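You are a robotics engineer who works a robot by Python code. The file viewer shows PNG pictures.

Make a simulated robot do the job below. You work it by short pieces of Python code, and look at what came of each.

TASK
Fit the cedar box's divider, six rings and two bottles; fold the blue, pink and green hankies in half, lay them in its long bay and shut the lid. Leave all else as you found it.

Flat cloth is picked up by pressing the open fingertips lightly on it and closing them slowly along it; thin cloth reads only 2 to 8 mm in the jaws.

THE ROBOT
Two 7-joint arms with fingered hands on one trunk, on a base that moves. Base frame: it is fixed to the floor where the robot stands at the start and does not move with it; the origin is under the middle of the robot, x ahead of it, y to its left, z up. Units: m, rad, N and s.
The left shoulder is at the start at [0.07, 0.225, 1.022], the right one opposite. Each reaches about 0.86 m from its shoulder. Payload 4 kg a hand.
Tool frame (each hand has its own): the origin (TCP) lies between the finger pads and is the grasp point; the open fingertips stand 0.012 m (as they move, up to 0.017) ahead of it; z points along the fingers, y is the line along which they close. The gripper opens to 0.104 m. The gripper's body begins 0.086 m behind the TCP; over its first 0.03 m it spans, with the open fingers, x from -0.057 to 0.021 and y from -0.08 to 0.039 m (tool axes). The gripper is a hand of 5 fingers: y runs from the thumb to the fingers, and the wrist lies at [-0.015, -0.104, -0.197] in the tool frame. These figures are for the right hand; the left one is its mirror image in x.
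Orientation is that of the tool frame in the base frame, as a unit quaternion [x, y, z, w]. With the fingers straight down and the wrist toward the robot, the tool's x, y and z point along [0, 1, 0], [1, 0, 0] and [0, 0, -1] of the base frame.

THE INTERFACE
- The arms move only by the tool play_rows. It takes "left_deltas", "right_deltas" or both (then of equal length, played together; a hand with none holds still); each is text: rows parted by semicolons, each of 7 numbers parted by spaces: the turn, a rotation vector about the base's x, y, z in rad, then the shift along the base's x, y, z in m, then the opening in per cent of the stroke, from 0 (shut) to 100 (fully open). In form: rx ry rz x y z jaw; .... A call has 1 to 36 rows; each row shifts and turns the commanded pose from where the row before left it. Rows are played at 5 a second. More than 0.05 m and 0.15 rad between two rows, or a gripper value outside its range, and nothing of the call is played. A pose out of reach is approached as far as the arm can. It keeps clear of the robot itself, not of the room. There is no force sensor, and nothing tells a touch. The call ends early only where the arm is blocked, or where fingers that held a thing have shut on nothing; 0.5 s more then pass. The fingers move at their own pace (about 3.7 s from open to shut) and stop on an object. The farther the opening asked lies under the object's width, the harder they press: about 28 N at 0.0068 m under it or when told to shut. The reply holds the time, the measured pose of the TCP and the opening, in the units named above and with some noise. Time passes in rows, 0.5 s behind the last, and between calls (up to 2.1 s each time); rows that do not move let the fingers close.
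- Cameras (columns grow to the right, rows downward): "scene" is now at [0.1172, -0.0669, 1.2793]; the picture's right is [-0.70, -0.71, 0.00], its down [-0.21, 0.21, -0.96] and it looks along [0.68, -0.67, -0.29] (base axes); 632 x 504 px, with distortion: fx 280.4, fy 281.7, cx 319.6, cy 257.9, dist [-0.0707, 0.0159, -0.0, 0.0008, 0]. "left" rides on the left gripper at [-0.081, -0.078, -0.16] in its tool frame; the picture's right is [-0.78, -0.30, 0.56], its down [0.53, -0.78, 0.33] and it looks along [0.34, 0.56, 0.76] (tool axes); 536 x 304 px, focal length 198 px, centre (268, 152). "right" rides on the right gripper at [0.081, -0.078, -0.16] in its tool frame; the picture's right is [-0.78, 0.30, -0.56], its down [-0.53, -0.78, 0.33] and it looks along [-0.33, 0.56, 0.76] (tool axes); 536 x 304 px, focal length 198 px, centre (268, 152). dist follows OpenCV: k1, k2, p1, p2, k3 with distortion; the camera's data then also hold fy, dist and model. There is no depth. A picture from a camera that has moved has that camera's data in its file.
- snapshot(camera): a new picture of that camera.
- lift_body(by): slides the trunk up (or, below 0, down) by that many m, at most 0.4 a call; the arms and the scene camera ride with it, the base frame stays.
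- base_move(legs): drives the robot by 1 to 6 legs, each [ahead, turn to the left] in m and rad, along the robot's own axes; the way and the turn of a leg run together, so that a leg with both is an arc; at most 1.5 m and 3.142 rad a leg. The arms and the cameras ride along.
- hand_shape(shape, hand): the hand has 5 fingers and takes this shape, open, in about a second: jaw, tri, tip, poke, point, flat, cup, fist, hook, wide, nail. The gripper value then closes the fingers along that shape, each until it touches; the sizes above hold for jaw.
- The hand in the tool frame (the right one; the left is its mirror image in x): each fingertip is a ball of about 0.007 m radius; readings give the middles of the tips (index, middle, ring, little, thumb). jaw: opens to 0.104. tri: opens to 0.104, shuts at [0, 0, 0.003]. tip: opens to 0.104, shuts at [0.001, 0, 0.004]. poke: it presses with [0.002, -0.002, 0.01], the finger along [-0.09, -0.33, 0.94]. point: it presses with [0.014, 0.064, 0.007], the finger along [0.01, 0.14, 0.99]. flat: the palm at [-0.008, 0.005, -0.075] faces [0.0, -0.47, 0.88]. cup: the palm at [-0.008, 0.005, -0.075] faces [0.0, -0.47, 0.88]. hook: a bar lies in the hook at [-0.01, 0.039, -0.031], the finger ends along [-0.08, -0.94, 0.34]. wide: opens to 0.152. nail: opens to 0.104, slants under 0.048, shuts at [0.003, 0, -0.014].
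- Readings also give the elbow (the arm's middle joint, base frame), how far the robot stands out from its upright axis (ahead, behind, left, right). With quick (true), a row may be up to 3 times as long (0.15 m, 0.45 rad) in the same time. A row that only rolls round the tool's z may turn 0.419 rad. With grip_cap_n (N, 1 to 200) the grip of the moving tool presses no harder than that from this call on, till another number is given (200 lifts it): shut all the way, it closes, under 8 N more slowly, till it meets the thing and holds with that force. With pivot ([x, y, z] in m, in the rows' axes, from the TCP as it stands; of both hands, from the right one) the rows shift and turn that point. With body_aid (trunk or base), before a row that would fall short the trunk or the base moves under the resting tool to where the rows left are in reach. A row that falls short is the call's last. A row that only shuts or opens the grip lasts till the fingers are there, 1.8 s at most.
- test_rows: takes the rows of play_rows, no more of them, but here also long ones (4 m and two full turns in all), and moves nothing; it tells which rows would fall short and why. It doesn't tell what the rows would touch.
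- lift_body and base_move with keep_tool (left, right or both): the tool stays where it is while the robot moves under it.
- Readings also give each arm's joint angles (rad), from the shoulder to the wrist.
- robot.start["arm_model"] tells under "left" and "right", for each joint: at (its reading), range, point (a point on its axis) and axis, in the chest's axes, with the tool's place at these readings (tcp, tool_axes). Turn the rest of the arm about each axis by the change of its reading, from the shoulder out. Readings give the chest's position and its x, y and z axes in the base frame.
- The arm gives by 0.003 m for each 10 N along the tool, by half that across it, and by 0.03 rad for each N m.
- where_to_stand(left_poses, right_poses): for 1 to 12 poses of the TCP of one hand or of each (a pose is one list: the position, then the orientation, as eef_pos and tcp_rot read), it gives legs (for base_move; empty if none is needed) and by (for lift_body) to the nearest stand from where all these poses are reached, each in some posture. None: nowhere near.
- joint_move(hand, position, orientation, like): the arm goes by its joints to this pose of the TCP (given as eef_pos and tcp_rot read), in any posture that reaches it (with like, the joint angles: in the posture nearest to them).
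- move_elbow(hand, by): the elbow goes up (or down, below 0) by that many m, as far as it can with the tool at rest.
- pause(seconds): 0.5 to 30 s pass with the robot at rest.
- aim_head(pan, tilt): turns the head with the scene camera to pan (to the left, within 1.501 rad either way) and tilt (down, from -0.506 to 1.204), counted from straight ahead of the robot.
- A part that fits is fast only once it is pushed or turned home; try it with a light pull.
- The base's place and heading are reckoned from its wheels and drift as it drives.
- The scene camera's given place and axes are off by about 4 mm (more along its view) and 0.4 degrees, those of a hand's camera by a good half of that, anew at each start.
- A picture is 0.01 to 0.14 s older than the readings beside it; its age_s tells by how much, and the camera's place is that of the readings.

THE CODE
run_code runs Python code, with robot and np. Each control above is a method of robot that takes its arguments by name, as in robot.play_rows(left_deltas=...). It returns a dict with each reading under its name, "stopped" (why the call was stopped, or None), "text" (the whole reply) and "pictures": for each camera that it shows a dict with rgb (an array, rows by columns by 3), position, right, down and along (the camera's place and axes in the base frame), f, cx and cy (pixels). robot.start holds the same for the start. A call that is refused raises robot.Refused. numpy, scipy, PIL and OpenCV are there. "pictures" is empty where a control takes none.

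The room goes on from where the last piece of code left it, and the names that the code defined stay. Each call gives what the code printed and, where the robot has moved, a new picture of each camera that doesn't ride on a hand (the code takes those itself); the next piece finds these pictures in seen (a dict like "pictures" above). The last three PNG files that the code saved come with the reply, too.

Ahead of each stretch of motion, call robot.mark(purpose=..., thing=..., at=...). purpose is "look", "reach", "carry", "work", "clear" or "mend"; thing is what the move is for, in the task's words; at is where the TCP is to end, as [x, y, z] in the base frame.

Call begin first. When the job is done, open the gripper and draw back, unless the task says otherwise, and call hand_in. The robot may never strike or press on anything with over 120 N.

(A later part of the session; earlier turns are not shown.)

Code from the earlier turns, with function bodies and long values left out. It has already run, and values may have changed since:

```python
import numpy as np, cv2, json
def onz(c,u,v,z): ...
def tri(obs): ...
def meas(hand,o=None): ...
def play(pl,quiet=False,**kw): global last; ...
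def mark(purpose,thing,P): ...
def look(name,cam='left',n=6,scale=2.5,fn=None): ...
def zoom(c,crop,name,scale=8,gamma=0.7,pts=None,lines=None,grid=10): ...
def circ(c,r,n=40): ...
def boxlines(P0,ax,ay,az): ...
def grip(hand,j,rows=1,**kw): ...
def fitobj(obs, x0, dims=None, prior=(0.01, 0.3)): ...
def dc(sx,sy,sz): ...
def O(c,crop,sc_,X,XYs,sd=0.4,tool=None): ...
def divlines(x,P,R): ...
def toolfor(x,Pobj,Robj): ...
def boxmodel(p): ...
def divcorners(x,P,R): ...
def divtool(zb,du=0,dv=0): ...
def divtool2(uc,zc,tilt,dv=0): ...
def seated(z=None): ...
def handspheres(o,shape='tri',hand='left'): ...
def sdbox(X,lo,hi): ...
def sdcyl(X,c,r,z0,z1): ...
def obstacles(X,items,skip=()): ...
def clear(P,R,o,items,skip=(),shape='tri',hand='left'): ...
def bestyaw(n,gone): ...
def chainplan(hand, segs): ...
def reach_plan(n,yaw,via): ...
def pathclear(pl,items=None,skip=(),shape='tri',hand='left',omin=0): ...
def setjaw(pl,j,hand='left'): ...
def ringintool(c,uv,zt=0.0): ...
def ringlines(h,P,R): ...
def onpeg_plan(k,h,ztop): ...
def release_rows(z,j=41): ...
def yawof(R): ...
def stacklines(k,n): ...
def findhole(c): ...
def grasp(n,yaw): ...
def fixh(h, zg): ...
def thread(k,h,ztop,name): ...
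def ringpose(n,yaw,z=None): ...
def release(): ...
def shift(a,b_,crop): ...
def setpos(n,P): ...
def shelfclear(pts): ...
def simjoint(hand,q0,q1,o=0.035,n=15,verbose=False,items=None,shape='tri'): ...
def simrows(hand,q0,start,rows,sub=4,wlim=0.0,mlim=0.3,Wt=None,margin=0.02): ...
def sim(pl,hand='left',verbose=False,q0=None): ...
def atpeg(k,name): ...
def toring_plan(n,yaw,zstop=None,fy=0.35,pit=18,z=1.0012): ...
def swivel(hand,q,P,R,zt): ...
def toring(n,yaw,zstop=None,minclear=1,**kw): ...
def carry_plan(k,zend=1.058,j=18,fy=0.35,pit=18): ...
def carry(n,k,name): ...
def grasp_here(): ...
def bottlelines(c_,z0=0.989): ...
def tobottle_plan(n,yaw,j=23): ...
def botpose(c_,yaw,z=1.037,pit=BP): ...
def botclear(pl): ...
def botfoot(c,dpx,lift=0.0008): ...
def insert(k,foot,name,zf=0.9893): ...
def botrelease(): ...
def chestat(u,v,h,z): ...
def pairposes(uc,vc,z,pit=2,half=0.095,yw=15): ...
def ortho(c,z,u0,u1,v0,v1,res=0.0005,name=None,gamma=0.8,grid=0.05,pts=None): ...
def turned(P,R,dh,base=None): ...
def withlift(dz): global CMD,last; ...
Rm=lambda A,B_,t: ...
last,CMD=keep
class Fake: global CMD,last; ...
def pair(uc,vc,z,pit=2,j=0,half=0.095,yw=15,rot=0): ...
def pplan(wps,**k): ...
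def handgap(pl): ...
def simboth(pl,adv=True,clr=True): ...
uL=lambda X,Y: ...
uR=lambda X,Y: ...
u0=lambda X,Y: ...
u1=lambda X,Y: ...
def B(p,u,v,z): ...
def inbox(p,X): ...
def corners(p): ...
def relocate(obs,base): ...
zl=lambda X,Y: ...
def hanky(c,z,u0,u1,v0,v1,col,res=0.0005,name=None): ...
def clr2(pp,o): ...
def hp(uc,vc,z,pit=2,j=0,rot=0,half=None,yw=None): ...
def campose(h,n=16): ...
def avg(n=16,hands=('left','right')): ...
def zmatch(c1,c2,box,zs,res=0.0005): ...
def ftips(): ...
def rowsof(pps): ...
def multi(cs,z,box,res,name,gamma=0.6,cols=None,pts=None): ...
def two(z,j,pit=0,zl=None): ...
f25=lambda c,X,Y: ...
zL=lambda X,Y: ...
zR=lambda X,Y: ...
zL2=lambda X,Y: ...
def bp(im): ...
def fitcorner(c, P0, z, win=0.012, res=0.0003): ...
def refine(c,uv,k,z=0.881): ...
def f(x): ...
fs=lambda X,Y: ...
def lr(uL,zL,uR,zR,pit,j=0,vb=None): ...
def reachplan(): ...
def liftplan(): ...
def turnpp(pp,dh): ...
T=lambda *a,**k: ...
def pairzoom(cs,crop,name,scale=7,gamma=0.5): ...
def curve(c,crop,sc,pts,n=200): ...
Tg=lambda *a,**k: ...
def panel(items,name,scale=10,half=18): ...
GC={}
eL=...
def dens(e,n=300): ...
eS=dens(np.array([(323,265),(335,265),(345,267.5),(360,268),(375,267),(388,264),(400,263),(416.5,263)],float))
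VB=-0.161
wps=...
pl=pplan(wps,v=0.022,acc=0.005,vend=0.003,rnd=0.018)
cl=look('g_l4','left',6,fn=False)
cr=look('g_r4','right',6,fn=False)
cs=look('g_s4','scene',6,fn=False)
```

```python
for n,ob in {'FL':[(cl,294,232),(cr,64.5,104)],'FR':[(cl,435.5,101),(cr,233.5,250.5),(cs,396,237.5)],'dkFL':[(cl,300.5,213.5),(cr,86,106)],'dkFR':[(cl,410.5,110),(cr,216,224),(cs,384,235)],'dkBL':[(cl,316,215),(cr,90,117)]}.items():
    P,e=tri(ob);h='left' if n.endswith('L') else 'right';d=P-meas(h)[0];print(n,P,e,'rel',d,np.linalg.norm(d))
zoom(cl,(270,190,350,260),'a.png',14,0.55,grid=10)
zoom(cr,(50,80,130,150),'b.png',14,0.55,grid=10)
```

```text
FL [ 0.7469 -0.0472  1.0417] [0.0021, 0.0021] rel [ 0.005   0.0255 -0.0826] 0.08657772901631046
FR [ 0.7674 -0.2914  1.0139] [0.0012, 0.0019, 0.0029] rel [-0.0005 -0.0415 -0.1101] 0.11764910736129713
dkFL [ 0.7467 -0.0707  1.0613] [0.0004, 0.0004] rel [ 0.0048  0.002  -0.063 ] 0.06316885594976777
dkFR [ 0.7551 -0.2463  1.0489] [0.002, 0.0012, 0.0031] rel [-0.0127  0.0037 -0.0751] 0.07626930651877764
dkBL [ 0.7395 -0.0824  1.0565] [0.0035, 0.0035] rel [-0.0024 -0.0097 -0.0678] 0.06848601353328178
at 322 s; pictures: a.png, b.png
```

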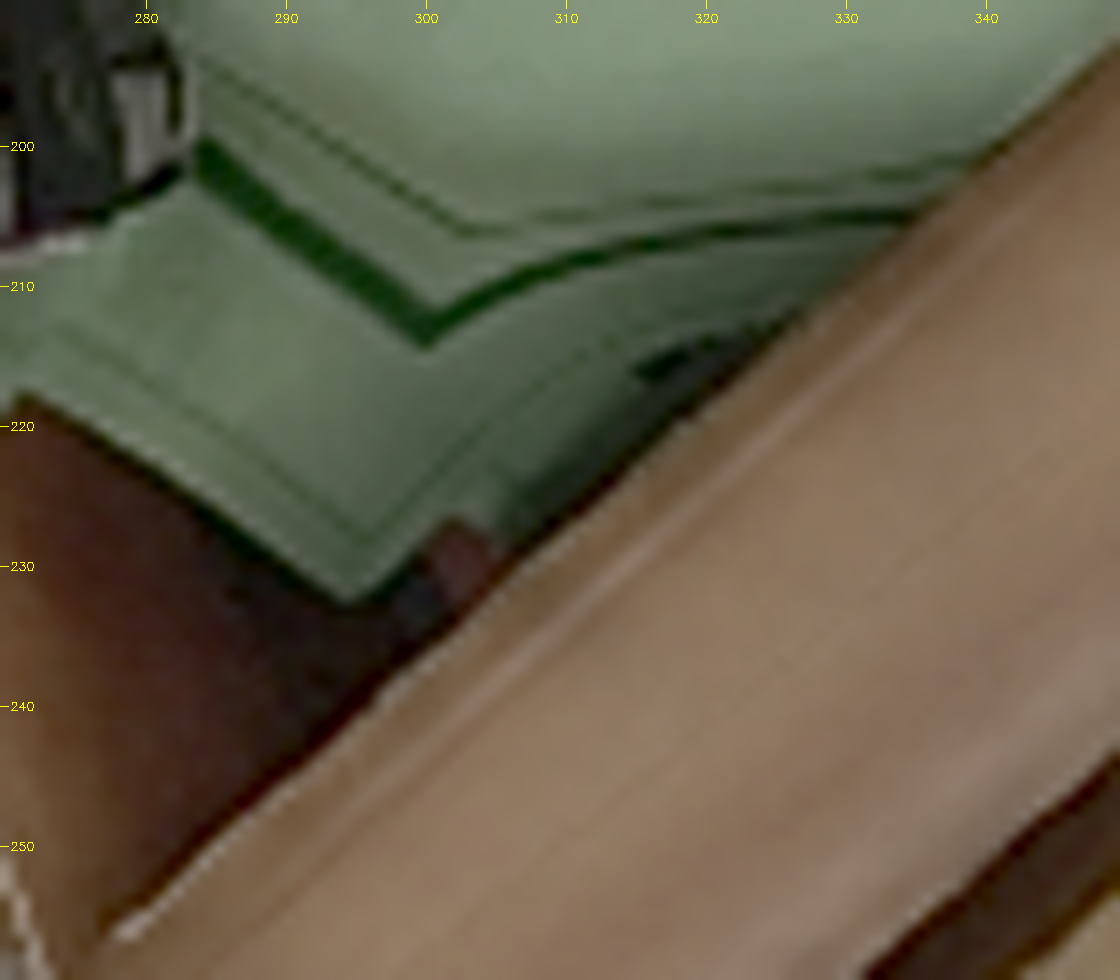

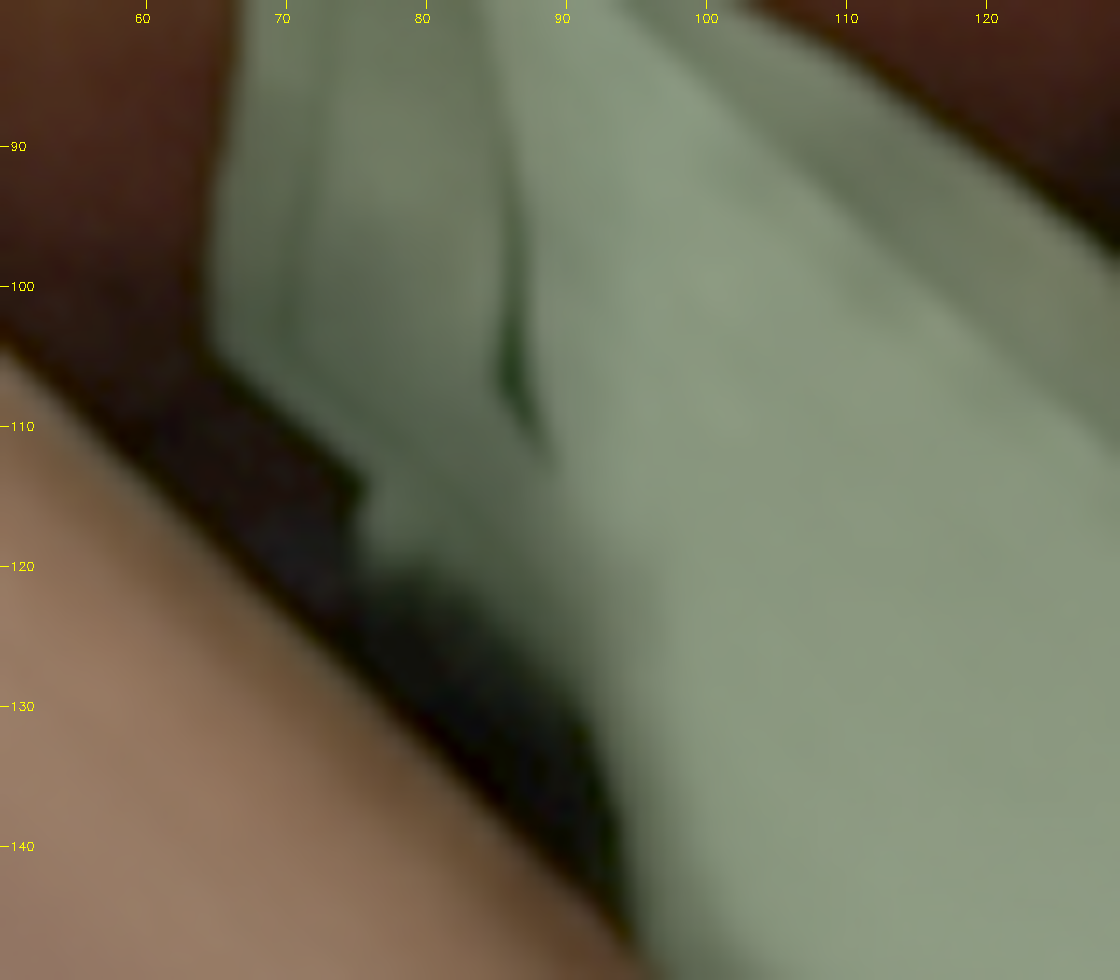

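```python
wps=[lr(0.760,1.109,0.778,1.112,20),lr(0.756,1.087,0.778,1.095,21),lr(0.776,1.068,0.797,1.074,22),lr(0.798,1.049,0.820,1.052,24),lr(0.818,1.034,0.838,1.035,25)]
pl=pplan(wps,v=0.012,acc=0.004,vend=0.003,rnd=0.006)
with Fake(): simboth(pl)
print(clr2(wps[-1],0.004),clr2(wps[-1],0.024))
print(np.round([np.r_[a[0],c_[0]] for a,c_ in zip(pl['left'],pl['right'])],3))
```

```text
sim left: end q [ 0.51  0.22 -0.86  1.6  -0.25 -0.99  0.9 ] elbow [0.49 0.26 1.12] zmax 1.13 zmin 1.12 err 0.0001 margin 0.56 (j4 row 0) shelf 0.181 dq 0.04
clearance [('left', (15, 13)), ('front', (17, 9)), ('back', (50, 13)), ('lid', (57, 13))] of 14
sim right: end q [ 1.03  0.73 -1.45  1.42  0.44 -0.27  0.85] elbow [ 0.41 -0.45  1.27] zmax 1.33 zmin 1.27 err 0.0001 margin 0.69 (j4 row 0) shelf 0.163 dq 0.05
clearance [('divider', (20, 13)), ('back', (28, 13)), ('front', (35, 9)), ('lid', (35, 13))] of 14
handgap 0.056 rows 14
[[('left', 15), ('front', 20), ('floor', 32), ('back', 50)], [('divider', 20), ('back', 28), ('floor', 33), ('lid', 35)]] [[('left', 15), ('front', 18), ('floor', 28), ('back', 41)], [('back', 20), ('divider', 20), ('lid', 27), ('floor', 29)]]
[[ 0.745 -0.072  1.121  0.77  -0.25   1.122]
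 [ 0.751 -0.072  1.116  0.773 -0.25   1.118]
 [ 0.758 -0.072  1.109  0.777 -0.25   1.112]
 [ 0.758 -0.072  1.098  0.778 -0.25   1.104]
 [ 0.757 -0.072  1.088  0.779 -0.25   1.095]
 [ 0.764 -0.072  1.079  0.786 -0.25   1.087]
 [ 0.772 -0.072  1.072  0.793 -0.25   1.078]
 [ 0.78  -0.072  1.065  0.801 -0.25   1.07 ]
 [ 0.788 -0.072  1.058  0.809 -0.25   1.062]
 [ 0.796 -0.072  1.051  0.818 -0.25   1.054]
 [ 0.804 -0.072  1.044  0.826 -0.25   1.047]
 [ 0.811 -0.072  1.039  0.832 -0.25   1.041]
 [ 0.816 -0.072  1.036  0.836 -0.25   1.037]
 [ 0.818 -0.072  1.034  0.838 -0.25   1.035]]
at 322 s; pictures: none, as the robot has not moved
```

```python
mark('carry','green hanky',[0.828,VB,1.034])
play(pl,grip_cap_n=7)
cl=look('g_l5','left',6,fn=False);cr=look('g_r5','right',6,fn=False);cs=look('g_s5','scene',6,fn=False)
zoom(cl,(230,30,536,304),'a.png',4,0.6,grid=20)
zoom(cr,(30,30,336,304),'b.png',4,0.6,grid=20)
multi([cl,cr],1.003,(0.71,0.90,-0.33,0.0),0.0005,'c.png',0.55)
```

```text
t=325.1 left: P [ 0.8179 -0.0719  1.0344] err mm [-0.1 -0.3  0.4] rot err deg [0.1 0.  0.1] w 0.0 elbow [0.491 0.258 1.124] q [0.513, 0.22, -0.857, 1.6, -0.255, -0.997, 0.899] chest z 1.4006
t=325.1 right: P [ 0.8379 -0.2507  1.0342] err mm [-0.1 -0.2 -0.8] rot err deg [-0.1  0.1 -0.1] w 0.0 elbow [ 0.409 -0.451  1.266] q [1.016, 0.73, -1.433, 1.414, 0.449, -0.278, 0.827] chest z 1.4006
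at 325 s; pictures: scene, a.png, b.png, c.png
```

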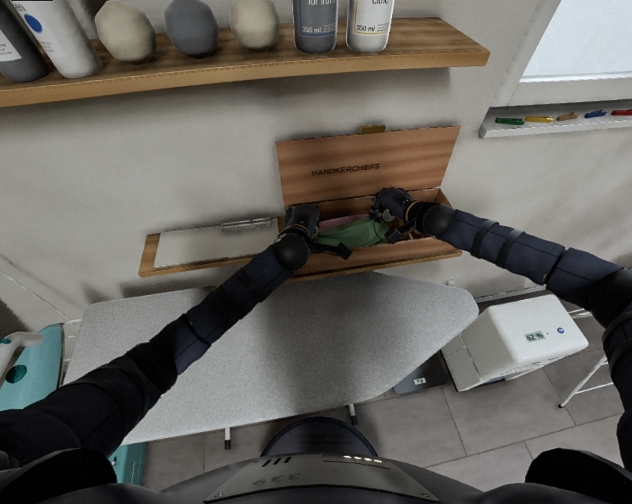

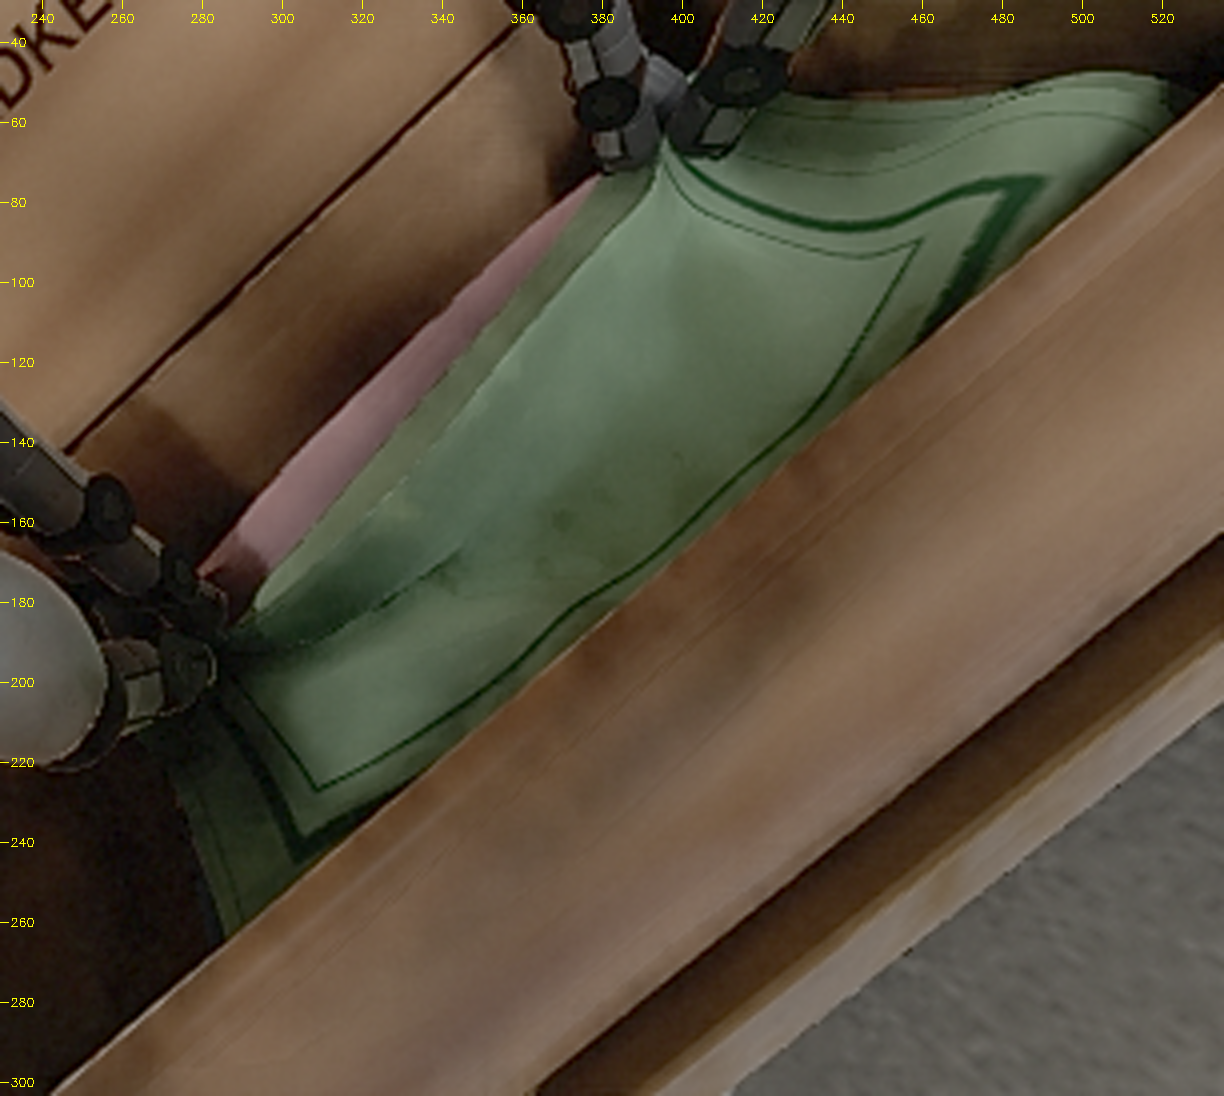

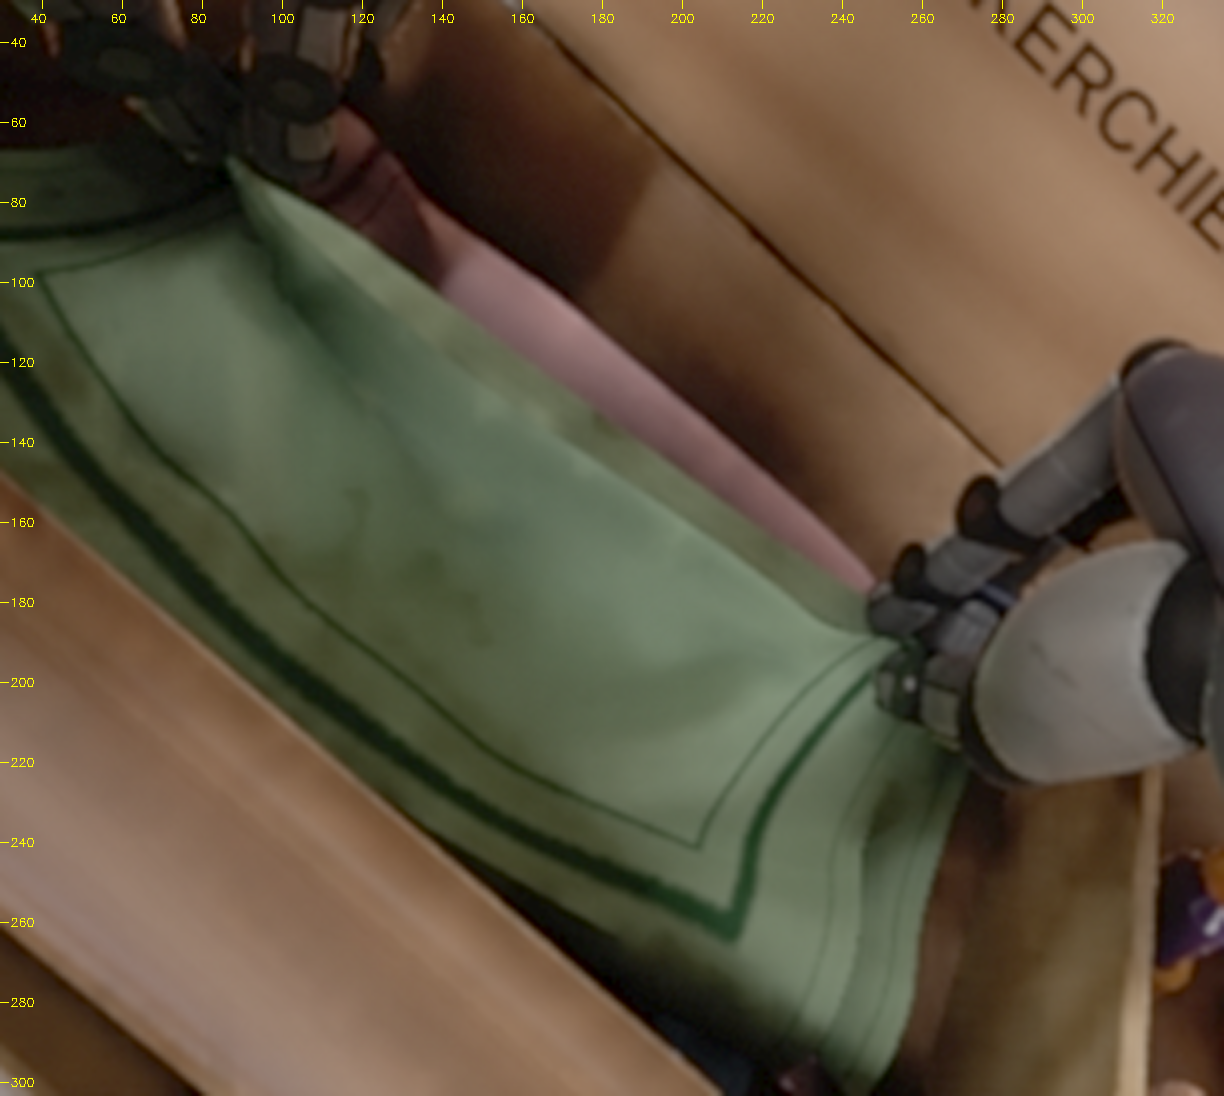

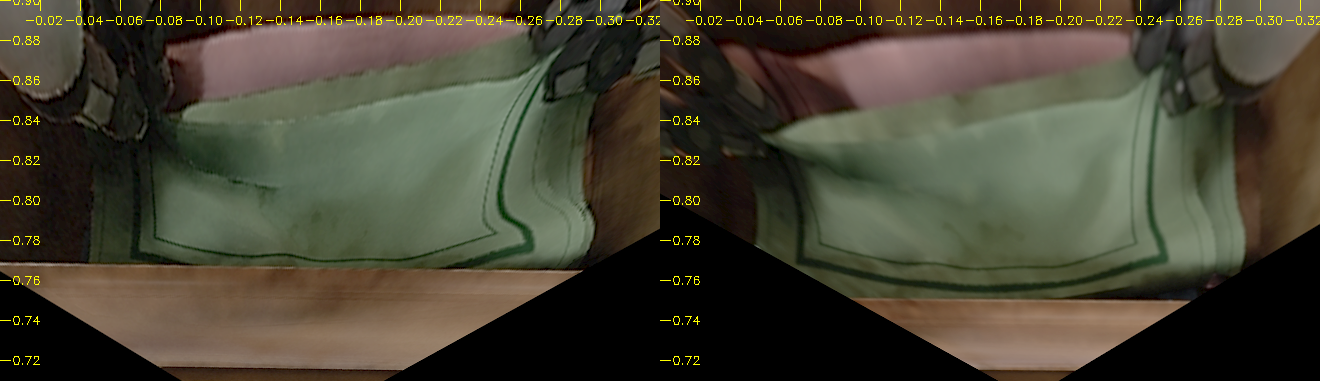

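```python
for n,ob in {'dkFR':[(cl,492,74),(cr,213.5,264.5)],'inFR':[(cl,460,89.5),(cr,204,241.5)],'inFL':[(cl,309,227),(cr,40,98)]}.items():
    P,e=tri(ob);h='left' if n.endswith('L') else 'right';d=P-meas(h)[0];print(n,P,e,'rel',d,np.linalg.norm(d))
e_=lr(0.828,1.029,0.852,1.029,25)
e2=lr(0.828,1.029,0.852,1.029,25,22)
print(clr2(e_,0.004),clr2(e2,0.024))
zoom(cr,(0,40,200,260),'a.png',5,0.45,grid=20)
zoom(cr,(150,200,300,304),'b.png',8,0.45,grid=20)
```

```text
dkFR [ 0.762  -0.25    1.0174] [0.0006, 0.0006] rel [-0.0759  0.0007 -0.0168] 0.07770962679823482
inFR [ 0.7722 -0.2361  1.0145] [0.001, 0.001] rel [-0.0657  0.0145 -0.0197] 0.07008793638287655
inFL [ 0.7813 -0.0776  1.0014] [0.0011, 0.0011] rel [-0.0366 -0.0057 -0.033 ] 0.0496671446588797
[[('left', 11), ('front', 24), ('floor', 27), ('back', 39)], [('back', 14), ('divider', 16), ('lid', 21), ('floor', 27)]] [[('left', 11), ('floor', 23), ('front', 24), ('back', 31)], [('back', 6), ('lid', 13), ('divider', 16), ('floor', 23)]]
at 325 s; pictures: a.png, b.png
```

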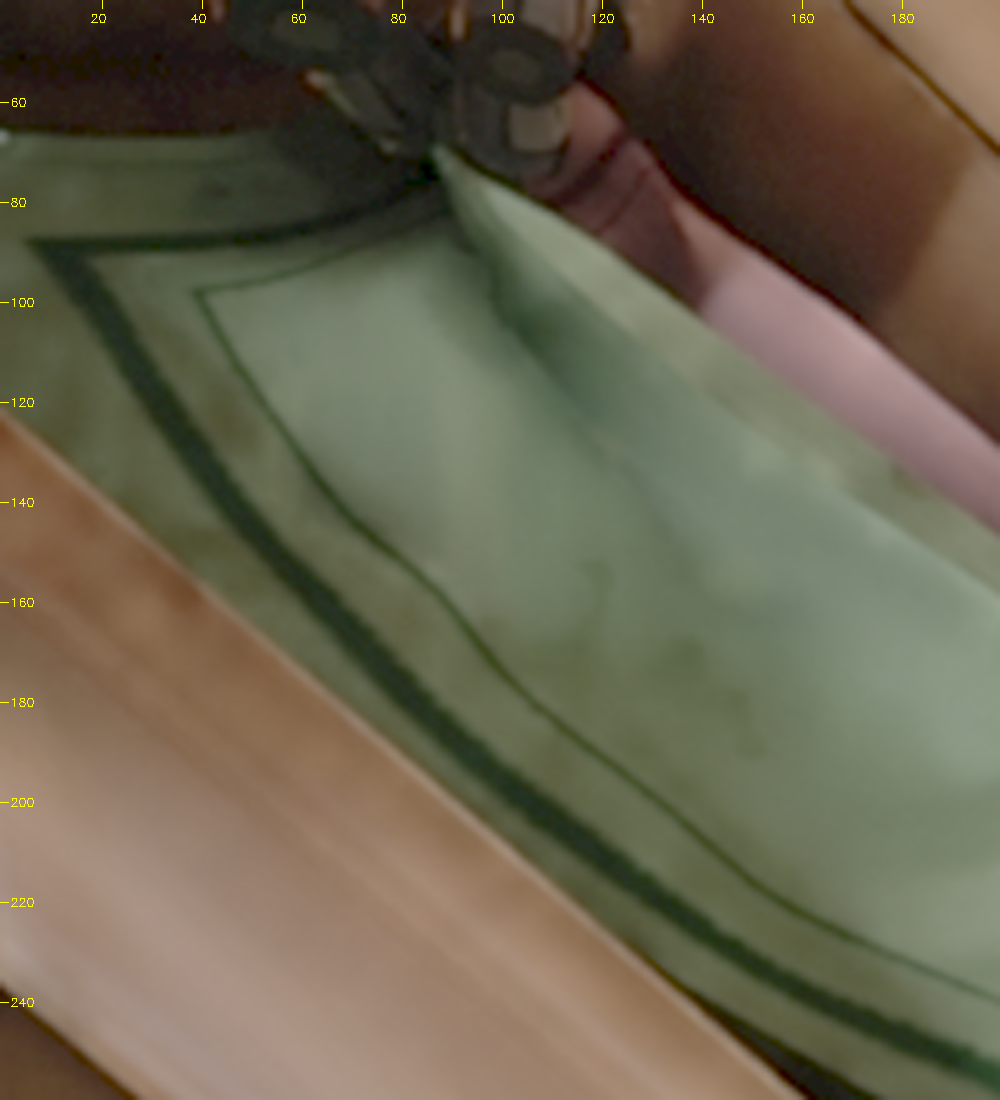

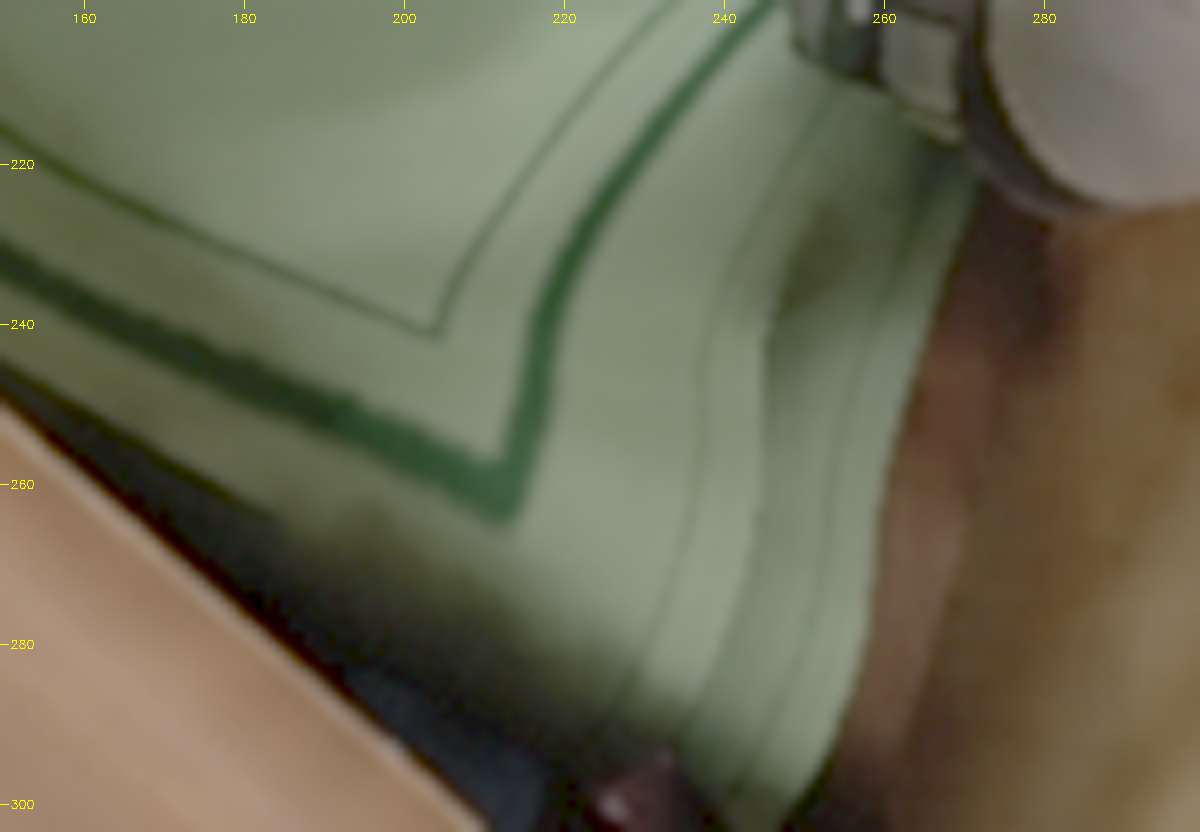

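```python
def lr2(uL,zL,uR,zR,pL,pR,j=0,vb=None):
    a=lr(uL,zL,uR,zR,pL,j,vb);c_=lr(uL,zL,uR,zR,pR,j,vb);return {'left':a['left'],'right':c_['right']}
e_=lr2(0.829,1.031,0.858,1.030,25,31,0,-0.162)
print(clr2(e_,0.004),clr2(e_,0.022))
pl=pplan([e_],v=0.008,acc=0.003,vend=0.003)
with Fake(): simboth(pl)
mark('carry','green hanky',[0.843,-0.162,1.03])
play(pl,grip_cap_n=7)
cl=look('g_l6','left',6,fn=False);cr=look('g_r6','right',6,fn=False)
zoom(cl,(230,30,536,304),'a.png',4,0.55,grid=20)
zoom(cr,(0,30,306,304),'b.png',4,0.55,grid=20)
multi([cl,cr],1.003,(0.71,0.90,-0.33,0.0),0.0005,'c.png',0.5)
```

```text
[[('left', 13), ('front', 26), ('floor', 29), ('back', 38)], [('back', 10), ('divider', 14), ('lid', 18), ('floor', 27)]] [[('left', 13), ('floor', 25), ('front', 26), ('back', 31)], [('back', 3), ('lid', 10), ('divider', 14), ('floor', 22)]]
sim left: end q [ 0.53  0.21 -0.85  1.55 -0.25 -0.96  0.9 ] elbow [0.5  0.25 1.13] zmax 1.13 zmin 1.12 err 0.0000 margin 0.61 (j2 row 5) shelf 0.229 dq 0.01
clearance [('left', (13, 4)), ('front', (20, 0)), ('back', (38, 5)), ('lid', (45, 5))] of 6
sim right: end q [ 0.9   0.67 -1.28  1.31  0.31 -0.17  0.83] elbow [ 0.41 -0.44  1.24] zmax 1.26 zmin 1.24 err 0.0001 margin 1.07 (j2 row 5) shelf 0.223 dq 0.04
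clearance [('back', (10, 5)), ('divider', (14, 4)), ('lid', (18, 5)), ('front', (32, 5))] of 6
handgap 0.063 rows 6
t=326.9 left: P [ 0.8289 -0.0732  1.0313] err mm [-0.1 -0.1  0.3] rot err deg [0.2 0.1 0.1] w 0.0 elbow [0.496 0.254 1.126] q [0.531, 0.208, -0.852, 1.553, -0.246, -0.969, 0.895] chest z 1.4006
t=326.9 right: P [ 0.8583 -0.2505  1.0295] err mm [ 0.3  0.3 -0.5] rot err deg [-0.2  0.1  0. ] w 0.0 elbow [ 0.406 -0.435  1.237] q [0.901, 0.668, -1.283, 1.311, 0.312, -0.168, 0.831] chest z 1.4006
at 327 s; pictures: scene, a.png, b.png, c.png
```

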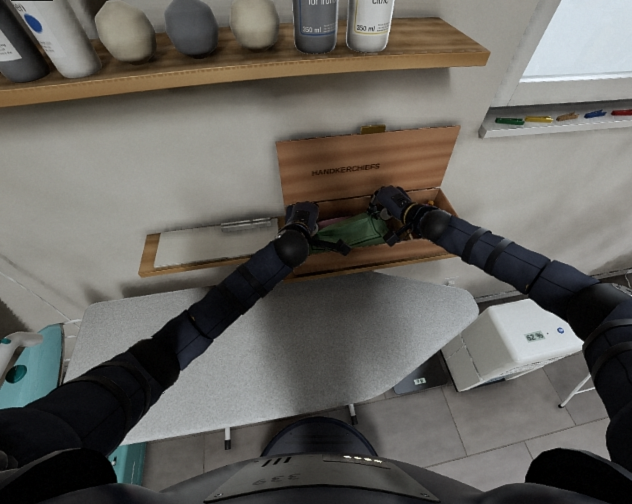

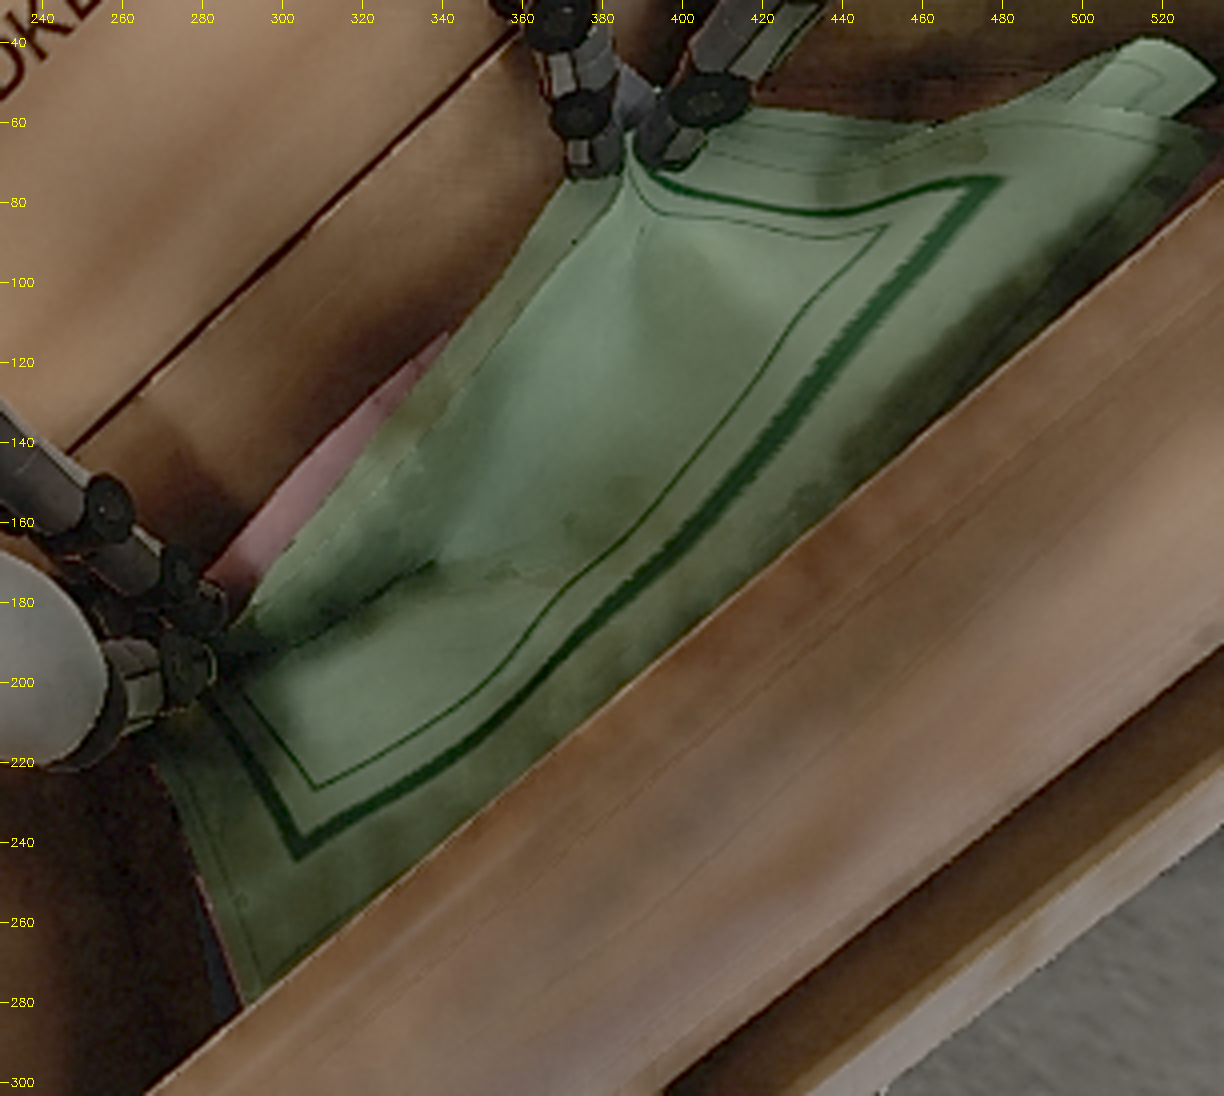

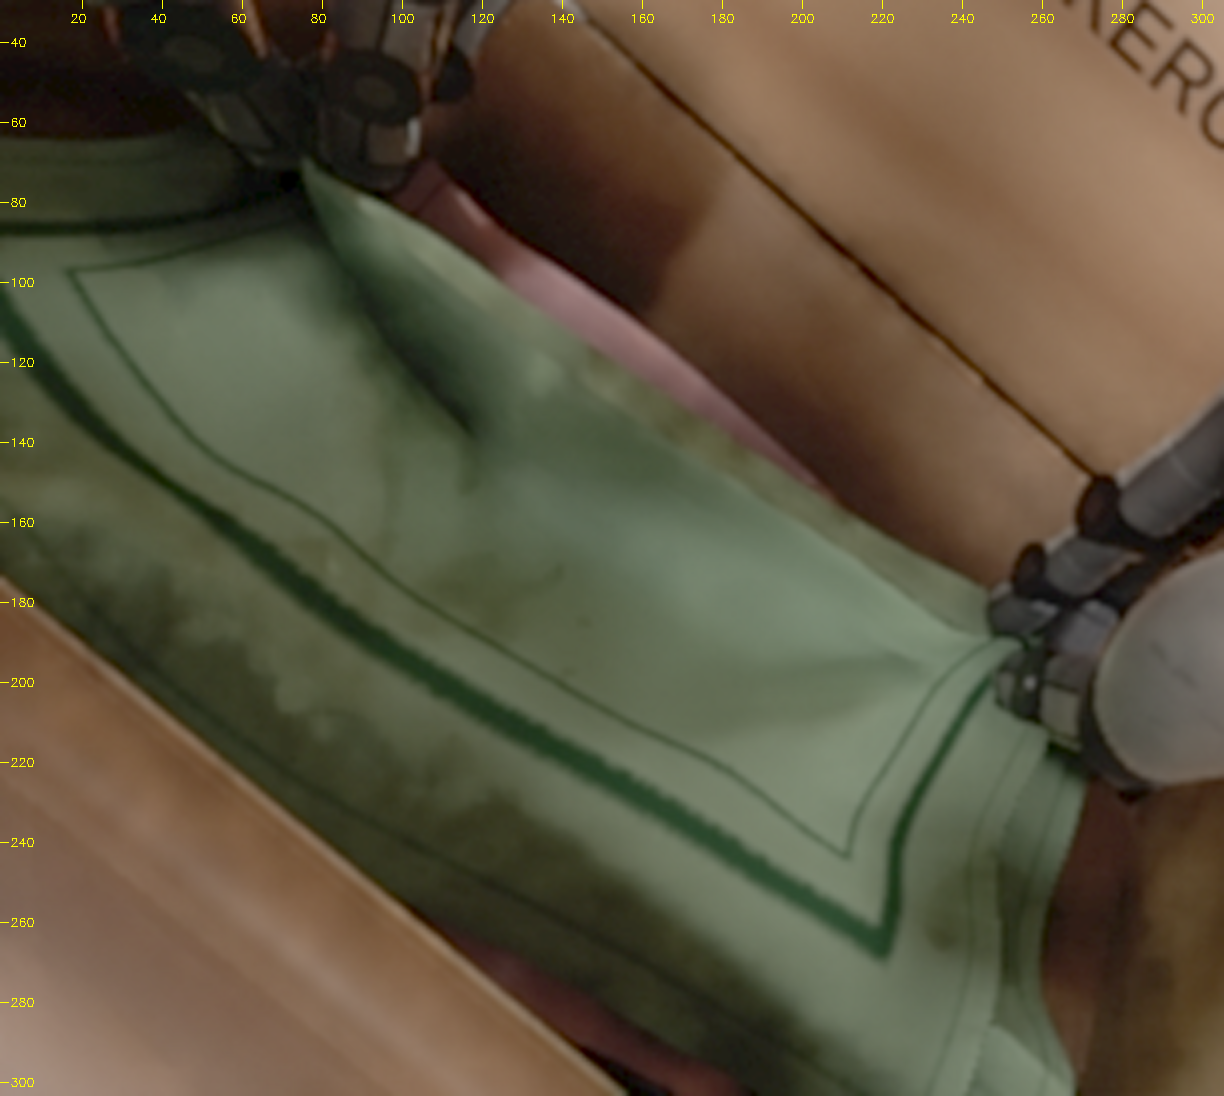

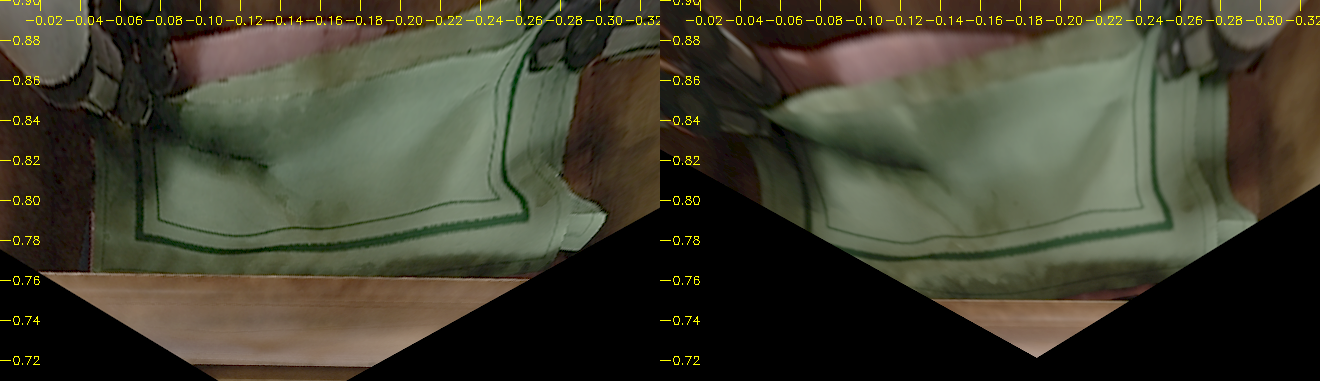

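```python
cs=look('g_s6','scene',8,fn=False)
zoom(cl,(420,20,536,150),'a.png',9,0.55,grid=10)
zoom(cr,(140,200,300,304),'b.png',8,0.5,grid=10)
zoom(cs,(300,195,420,265),'c.png',10,0.55,grid=10)
for n,ob in {'dkFR':[(cl,481,74),(cr,221,269)],'inFR':[(cl,452,86),(cr,211.5,243.5)],'inFL':[(cl,309,227),(cr,17,97.5)]}.items():
    P,e=tri(ob);print(n,P,e)
for z in (1.0,1.01,1.02,1.03): print(z,onz(cl,533,49,z),onz(cl,516,39,z),onz(cr,267,300,z))
```

```text
dkFR [ 0.7811 -0.2538  1.0115] [0.001, 0.001]
inFR [ 0.7905 -0.2397  1.0119] [0.001, 0.001]
inFL [ 0.791  -0.0791  0.9995] [0.0013, 0.0013]
1.0 [ 0.7779 -0.2936  1.    ] [ 0.7947 -0.307   1.    ] [ 0.7931 -0.2988  1.    ]
1.01 [ 0.7705 -0.2806  1.01  ] [ 0.7862 -0.2931  1.01  ] [ 0.7851 -0.2926  1.01  ]
1.02 [ 0.7631 -0.2677  1.02  ] [ 0.7777 -0.2792  1.02  ] [ 0.7772 -0.2864  1.02  ]
1.03 [ 0.7558 -0.2547  1.03  ] [ 0.7691 -0.2653  1.03  ] [ 0.7692 -0.2802  1.03  ]
at 327 s; pictures: a.png, b.png, c.png
```

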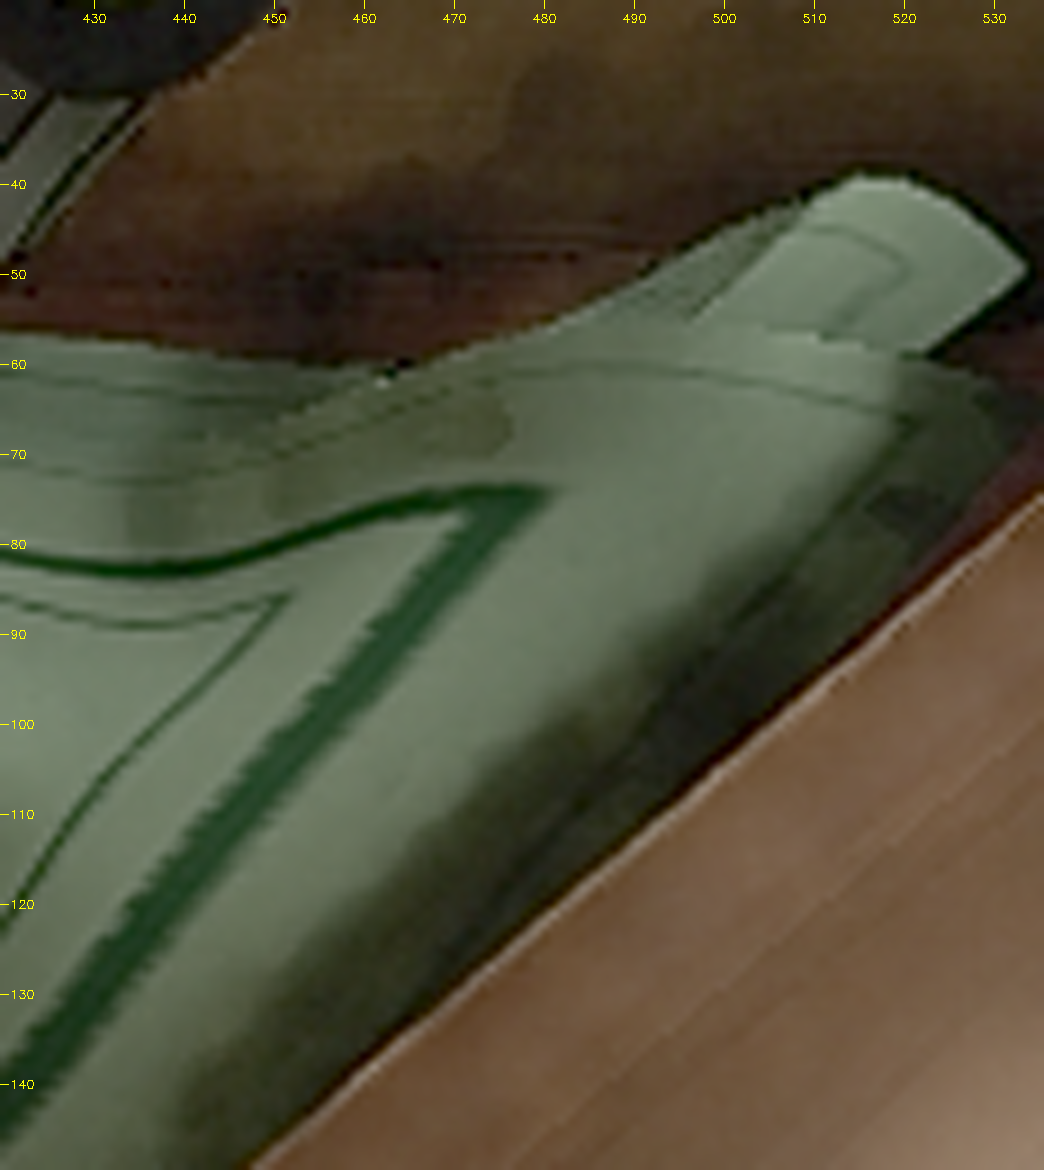

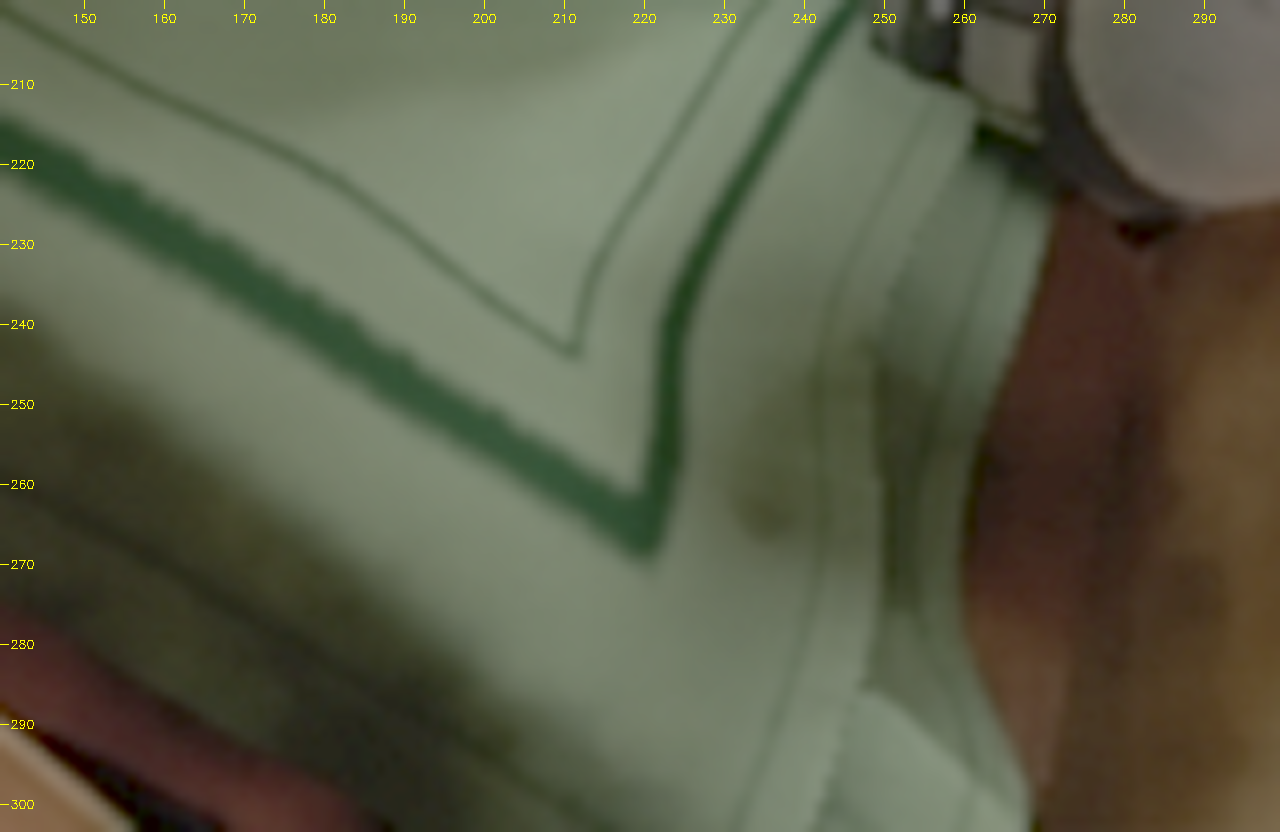

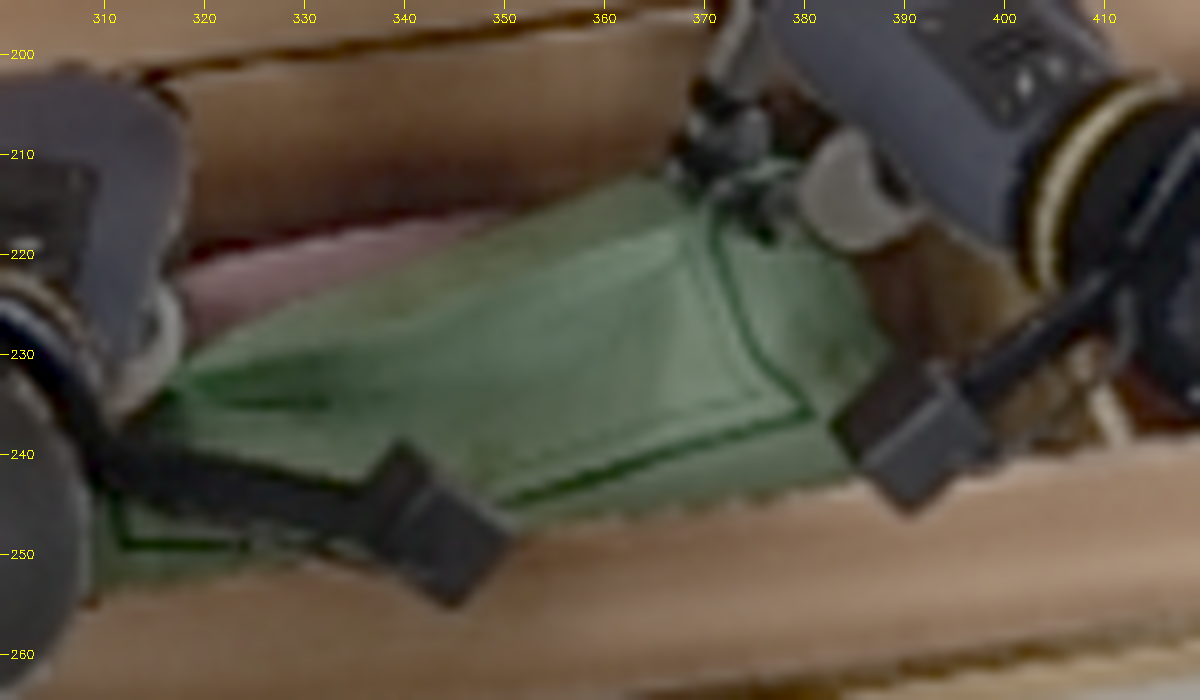

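```python
a0={h:(CMD[h][0].copy(),CMD[h][1]) for h in ('left','right')}
rows=[]
for du in (0.001,0.0025,0.004,0.005):
    rows.append({'left':(a0['left'][0]+[0,0,0],a0['left'][1],22),'right':(a0['right'][0]+[-du,0,0],a0['right'][1],22)})
plA=rowsof(rows)
with Fake():
    simboth(plA)
    last['left_width']=last['right_width']=0.0228
    plB=pplan([lr2(0.831,1.052,0.853,1.052,25,29,22,-0.162),lr2(0.822,1.09,0.835,1.09,20,22,22,-0.162),lr2(0.795,1.118,0.795,1.118,14,14,22,-0.162)],v=0.018,acc=0.004)
    simboth(plB)
plR={h:plA[h]+plB[h] for h in plA}
```

```text
sim left: end q [ 0.53  0.21 -0.85  1.55 -0.25 -0.96  0.9 ] elbow [0.5  0.25 1.13] zmax 1.13 zmin 1.13 err 0.0000 margin 0.61 (j2 row 0) shelf 0.229 dq 0.00
clearance [('left', (13, 0)), ('front', (26, 0)), ('back', (31, 3)), ('lid', (39, 3))] of 4
sim right: end q [ 0.88  0.68 -1.26  1.34  0.3  -0.18  0.83] elbow [ 0.4  -0.44  1.23] zmax 1.24 zmin 1.23 err 0.0000 margin 1.07 (j2 row 0) shelf 0.242 dq 0.01
clearance [('back', (7, 3)), ('divider', (13, 3)), ('lid', (15, 3)), ('front', (32, 0))] of 4
handgap 0.066 rows 4
sim left: end q [ 0.67  0.19 -0.8   1.76  0.04 -1.4   0.73] elbow [0.53 0.24 1.15] zmax 1.15 zmin 1.13 err 0.0001 margin 0.59 (j2 row 9) shelf 0.129 dq 0.08
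clearance [('left', (15, 0)), ('front', (27, 0)), ('back', (30, 0)), ('lid', (38, 0))] of 10
sim right: end q [ 1.38  0.86 -1.66  1.69  0.89 -0.56  0.68] elbow [ 0.41 -0.48  1.35] zmax 1.35 zmin 1.24 err 0.0002 margin 0.83 (j4 row 9) shelf 0.129 dq 0.11
clearance [('back', (7, 0)), ('divider', (15, 0)), ('lid', (15, 0)), ('front', (35, 0))] of 10
handgap 0.047 rows 10
at 327 s; pictures: none, as the robot has not moved
```

```python
with Fake():
    simboth(plA,clr=False)
    last['left_width']=last['right_width']=0.0228
    plB=pplan([lr2(0.831,1.052,0.853,1.052,25,29,22,-0.162),lr2(0.824,1.09,0.836,1.09,22,25,22,-0.162),lr2(0.808,1.125,0.812,1.125,20,22,22,-0.162)],v=0.018,acc=0.004)
    simboth(plB)
plR={h:plA[h]+plB[h] for h in plA}
mark('clear','green hanky',[0.81,-0.162,1.125])
play(plR,grip_cap_n=200)
cl=look('g_l7','left',8,fn=False);cr=look('g_r7','right',8,fn=False);cs=look('g_s7','scene',8,fn=False)
zoom(cl,(0,0,536,304),'a.png',2.5,0.65,grid=50)
zoom(cr,(0,0,536,304),'b.png',2.5,0.65,grid=50)
multi([cl,cr],1.003,(0.71,0.90,-0.33,0.0),0.0005,'c.png',0.5)
```

```text
sim left: end q [ 0.53  0.21 -0.85  1.55 -0.25 -0.96  0.9 ] elbow [0.5  0.25 1.13] zmax 1.13 zmin 1.13 err 0.0000 margin 0.61 (j2 row 0) shelf 0.229 dq 0.00
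sim right: end q [ 0.88  0.68 -1.26  1.34  0.3  -0.18  0.83] elbow [ 0.4  -0.44  1.23] zmax 1.24 zmin 1.23 err 0.0000 margin 1.07 (j2 row 0) shelf 0.242 dq 0.01
handgap 0.066 rows 4
sim left: end q [ 0.65  0.21 -0.81  1.77 -0.04 -1.31  0.76] elbow [0.53 0.25 1.15] zmax 1.15 zmin 1.13 err 0.0001 margin 0.61 (j2 row 9) shelf 0.138 dq 0.06
clearance [('left', (15, 0)), ('front', (27, 0)), ('back', (30, 0)), ('lid', (38, 0))] of 10
sim right: end q [ 1.26  0.87 -1.54  1.68  0.69 -0.46  0.77] elbow [ 0.4  -0.48  1.33] zmax 1.33 zmin 1.24 err 0.0002 margin 0.84 (j4 row 9) shelf 0.143 dq 0.07
clearance [('back', (7, 0)), ('divider', (15, 0)), ('lid', (15, 0)), ('front', (35, 0))] of 10
handgap 0.057 rows 10
t=331.0 left: P [ 0.8078 -0.0719  1.1254] err mm [-0.2  0.1  0.4] rot err deg [-0.3 -0.1 -0. ] w 0.0232 elbow [0.529 0.251 1.152] q [0.658, 0.218, -0.82, 1.773, -0.03, -1.309, 0.773] chest z 1.4004
t=331.0 right: P [ 0.8119 -0.2517  1.1246] err mm [-0.1  0.3 -0.4] rot err deg [ 0.3 -0.  -0.1] w 0.0236 elbow [ 0.399 -0.484  1.333] q [1.271, 0.871, -1.562, 1.676, 0.679, -0.454, 0.798] chest z 1.4004
at 331 s; pictures: scene, a.png, b.png, c.png
```

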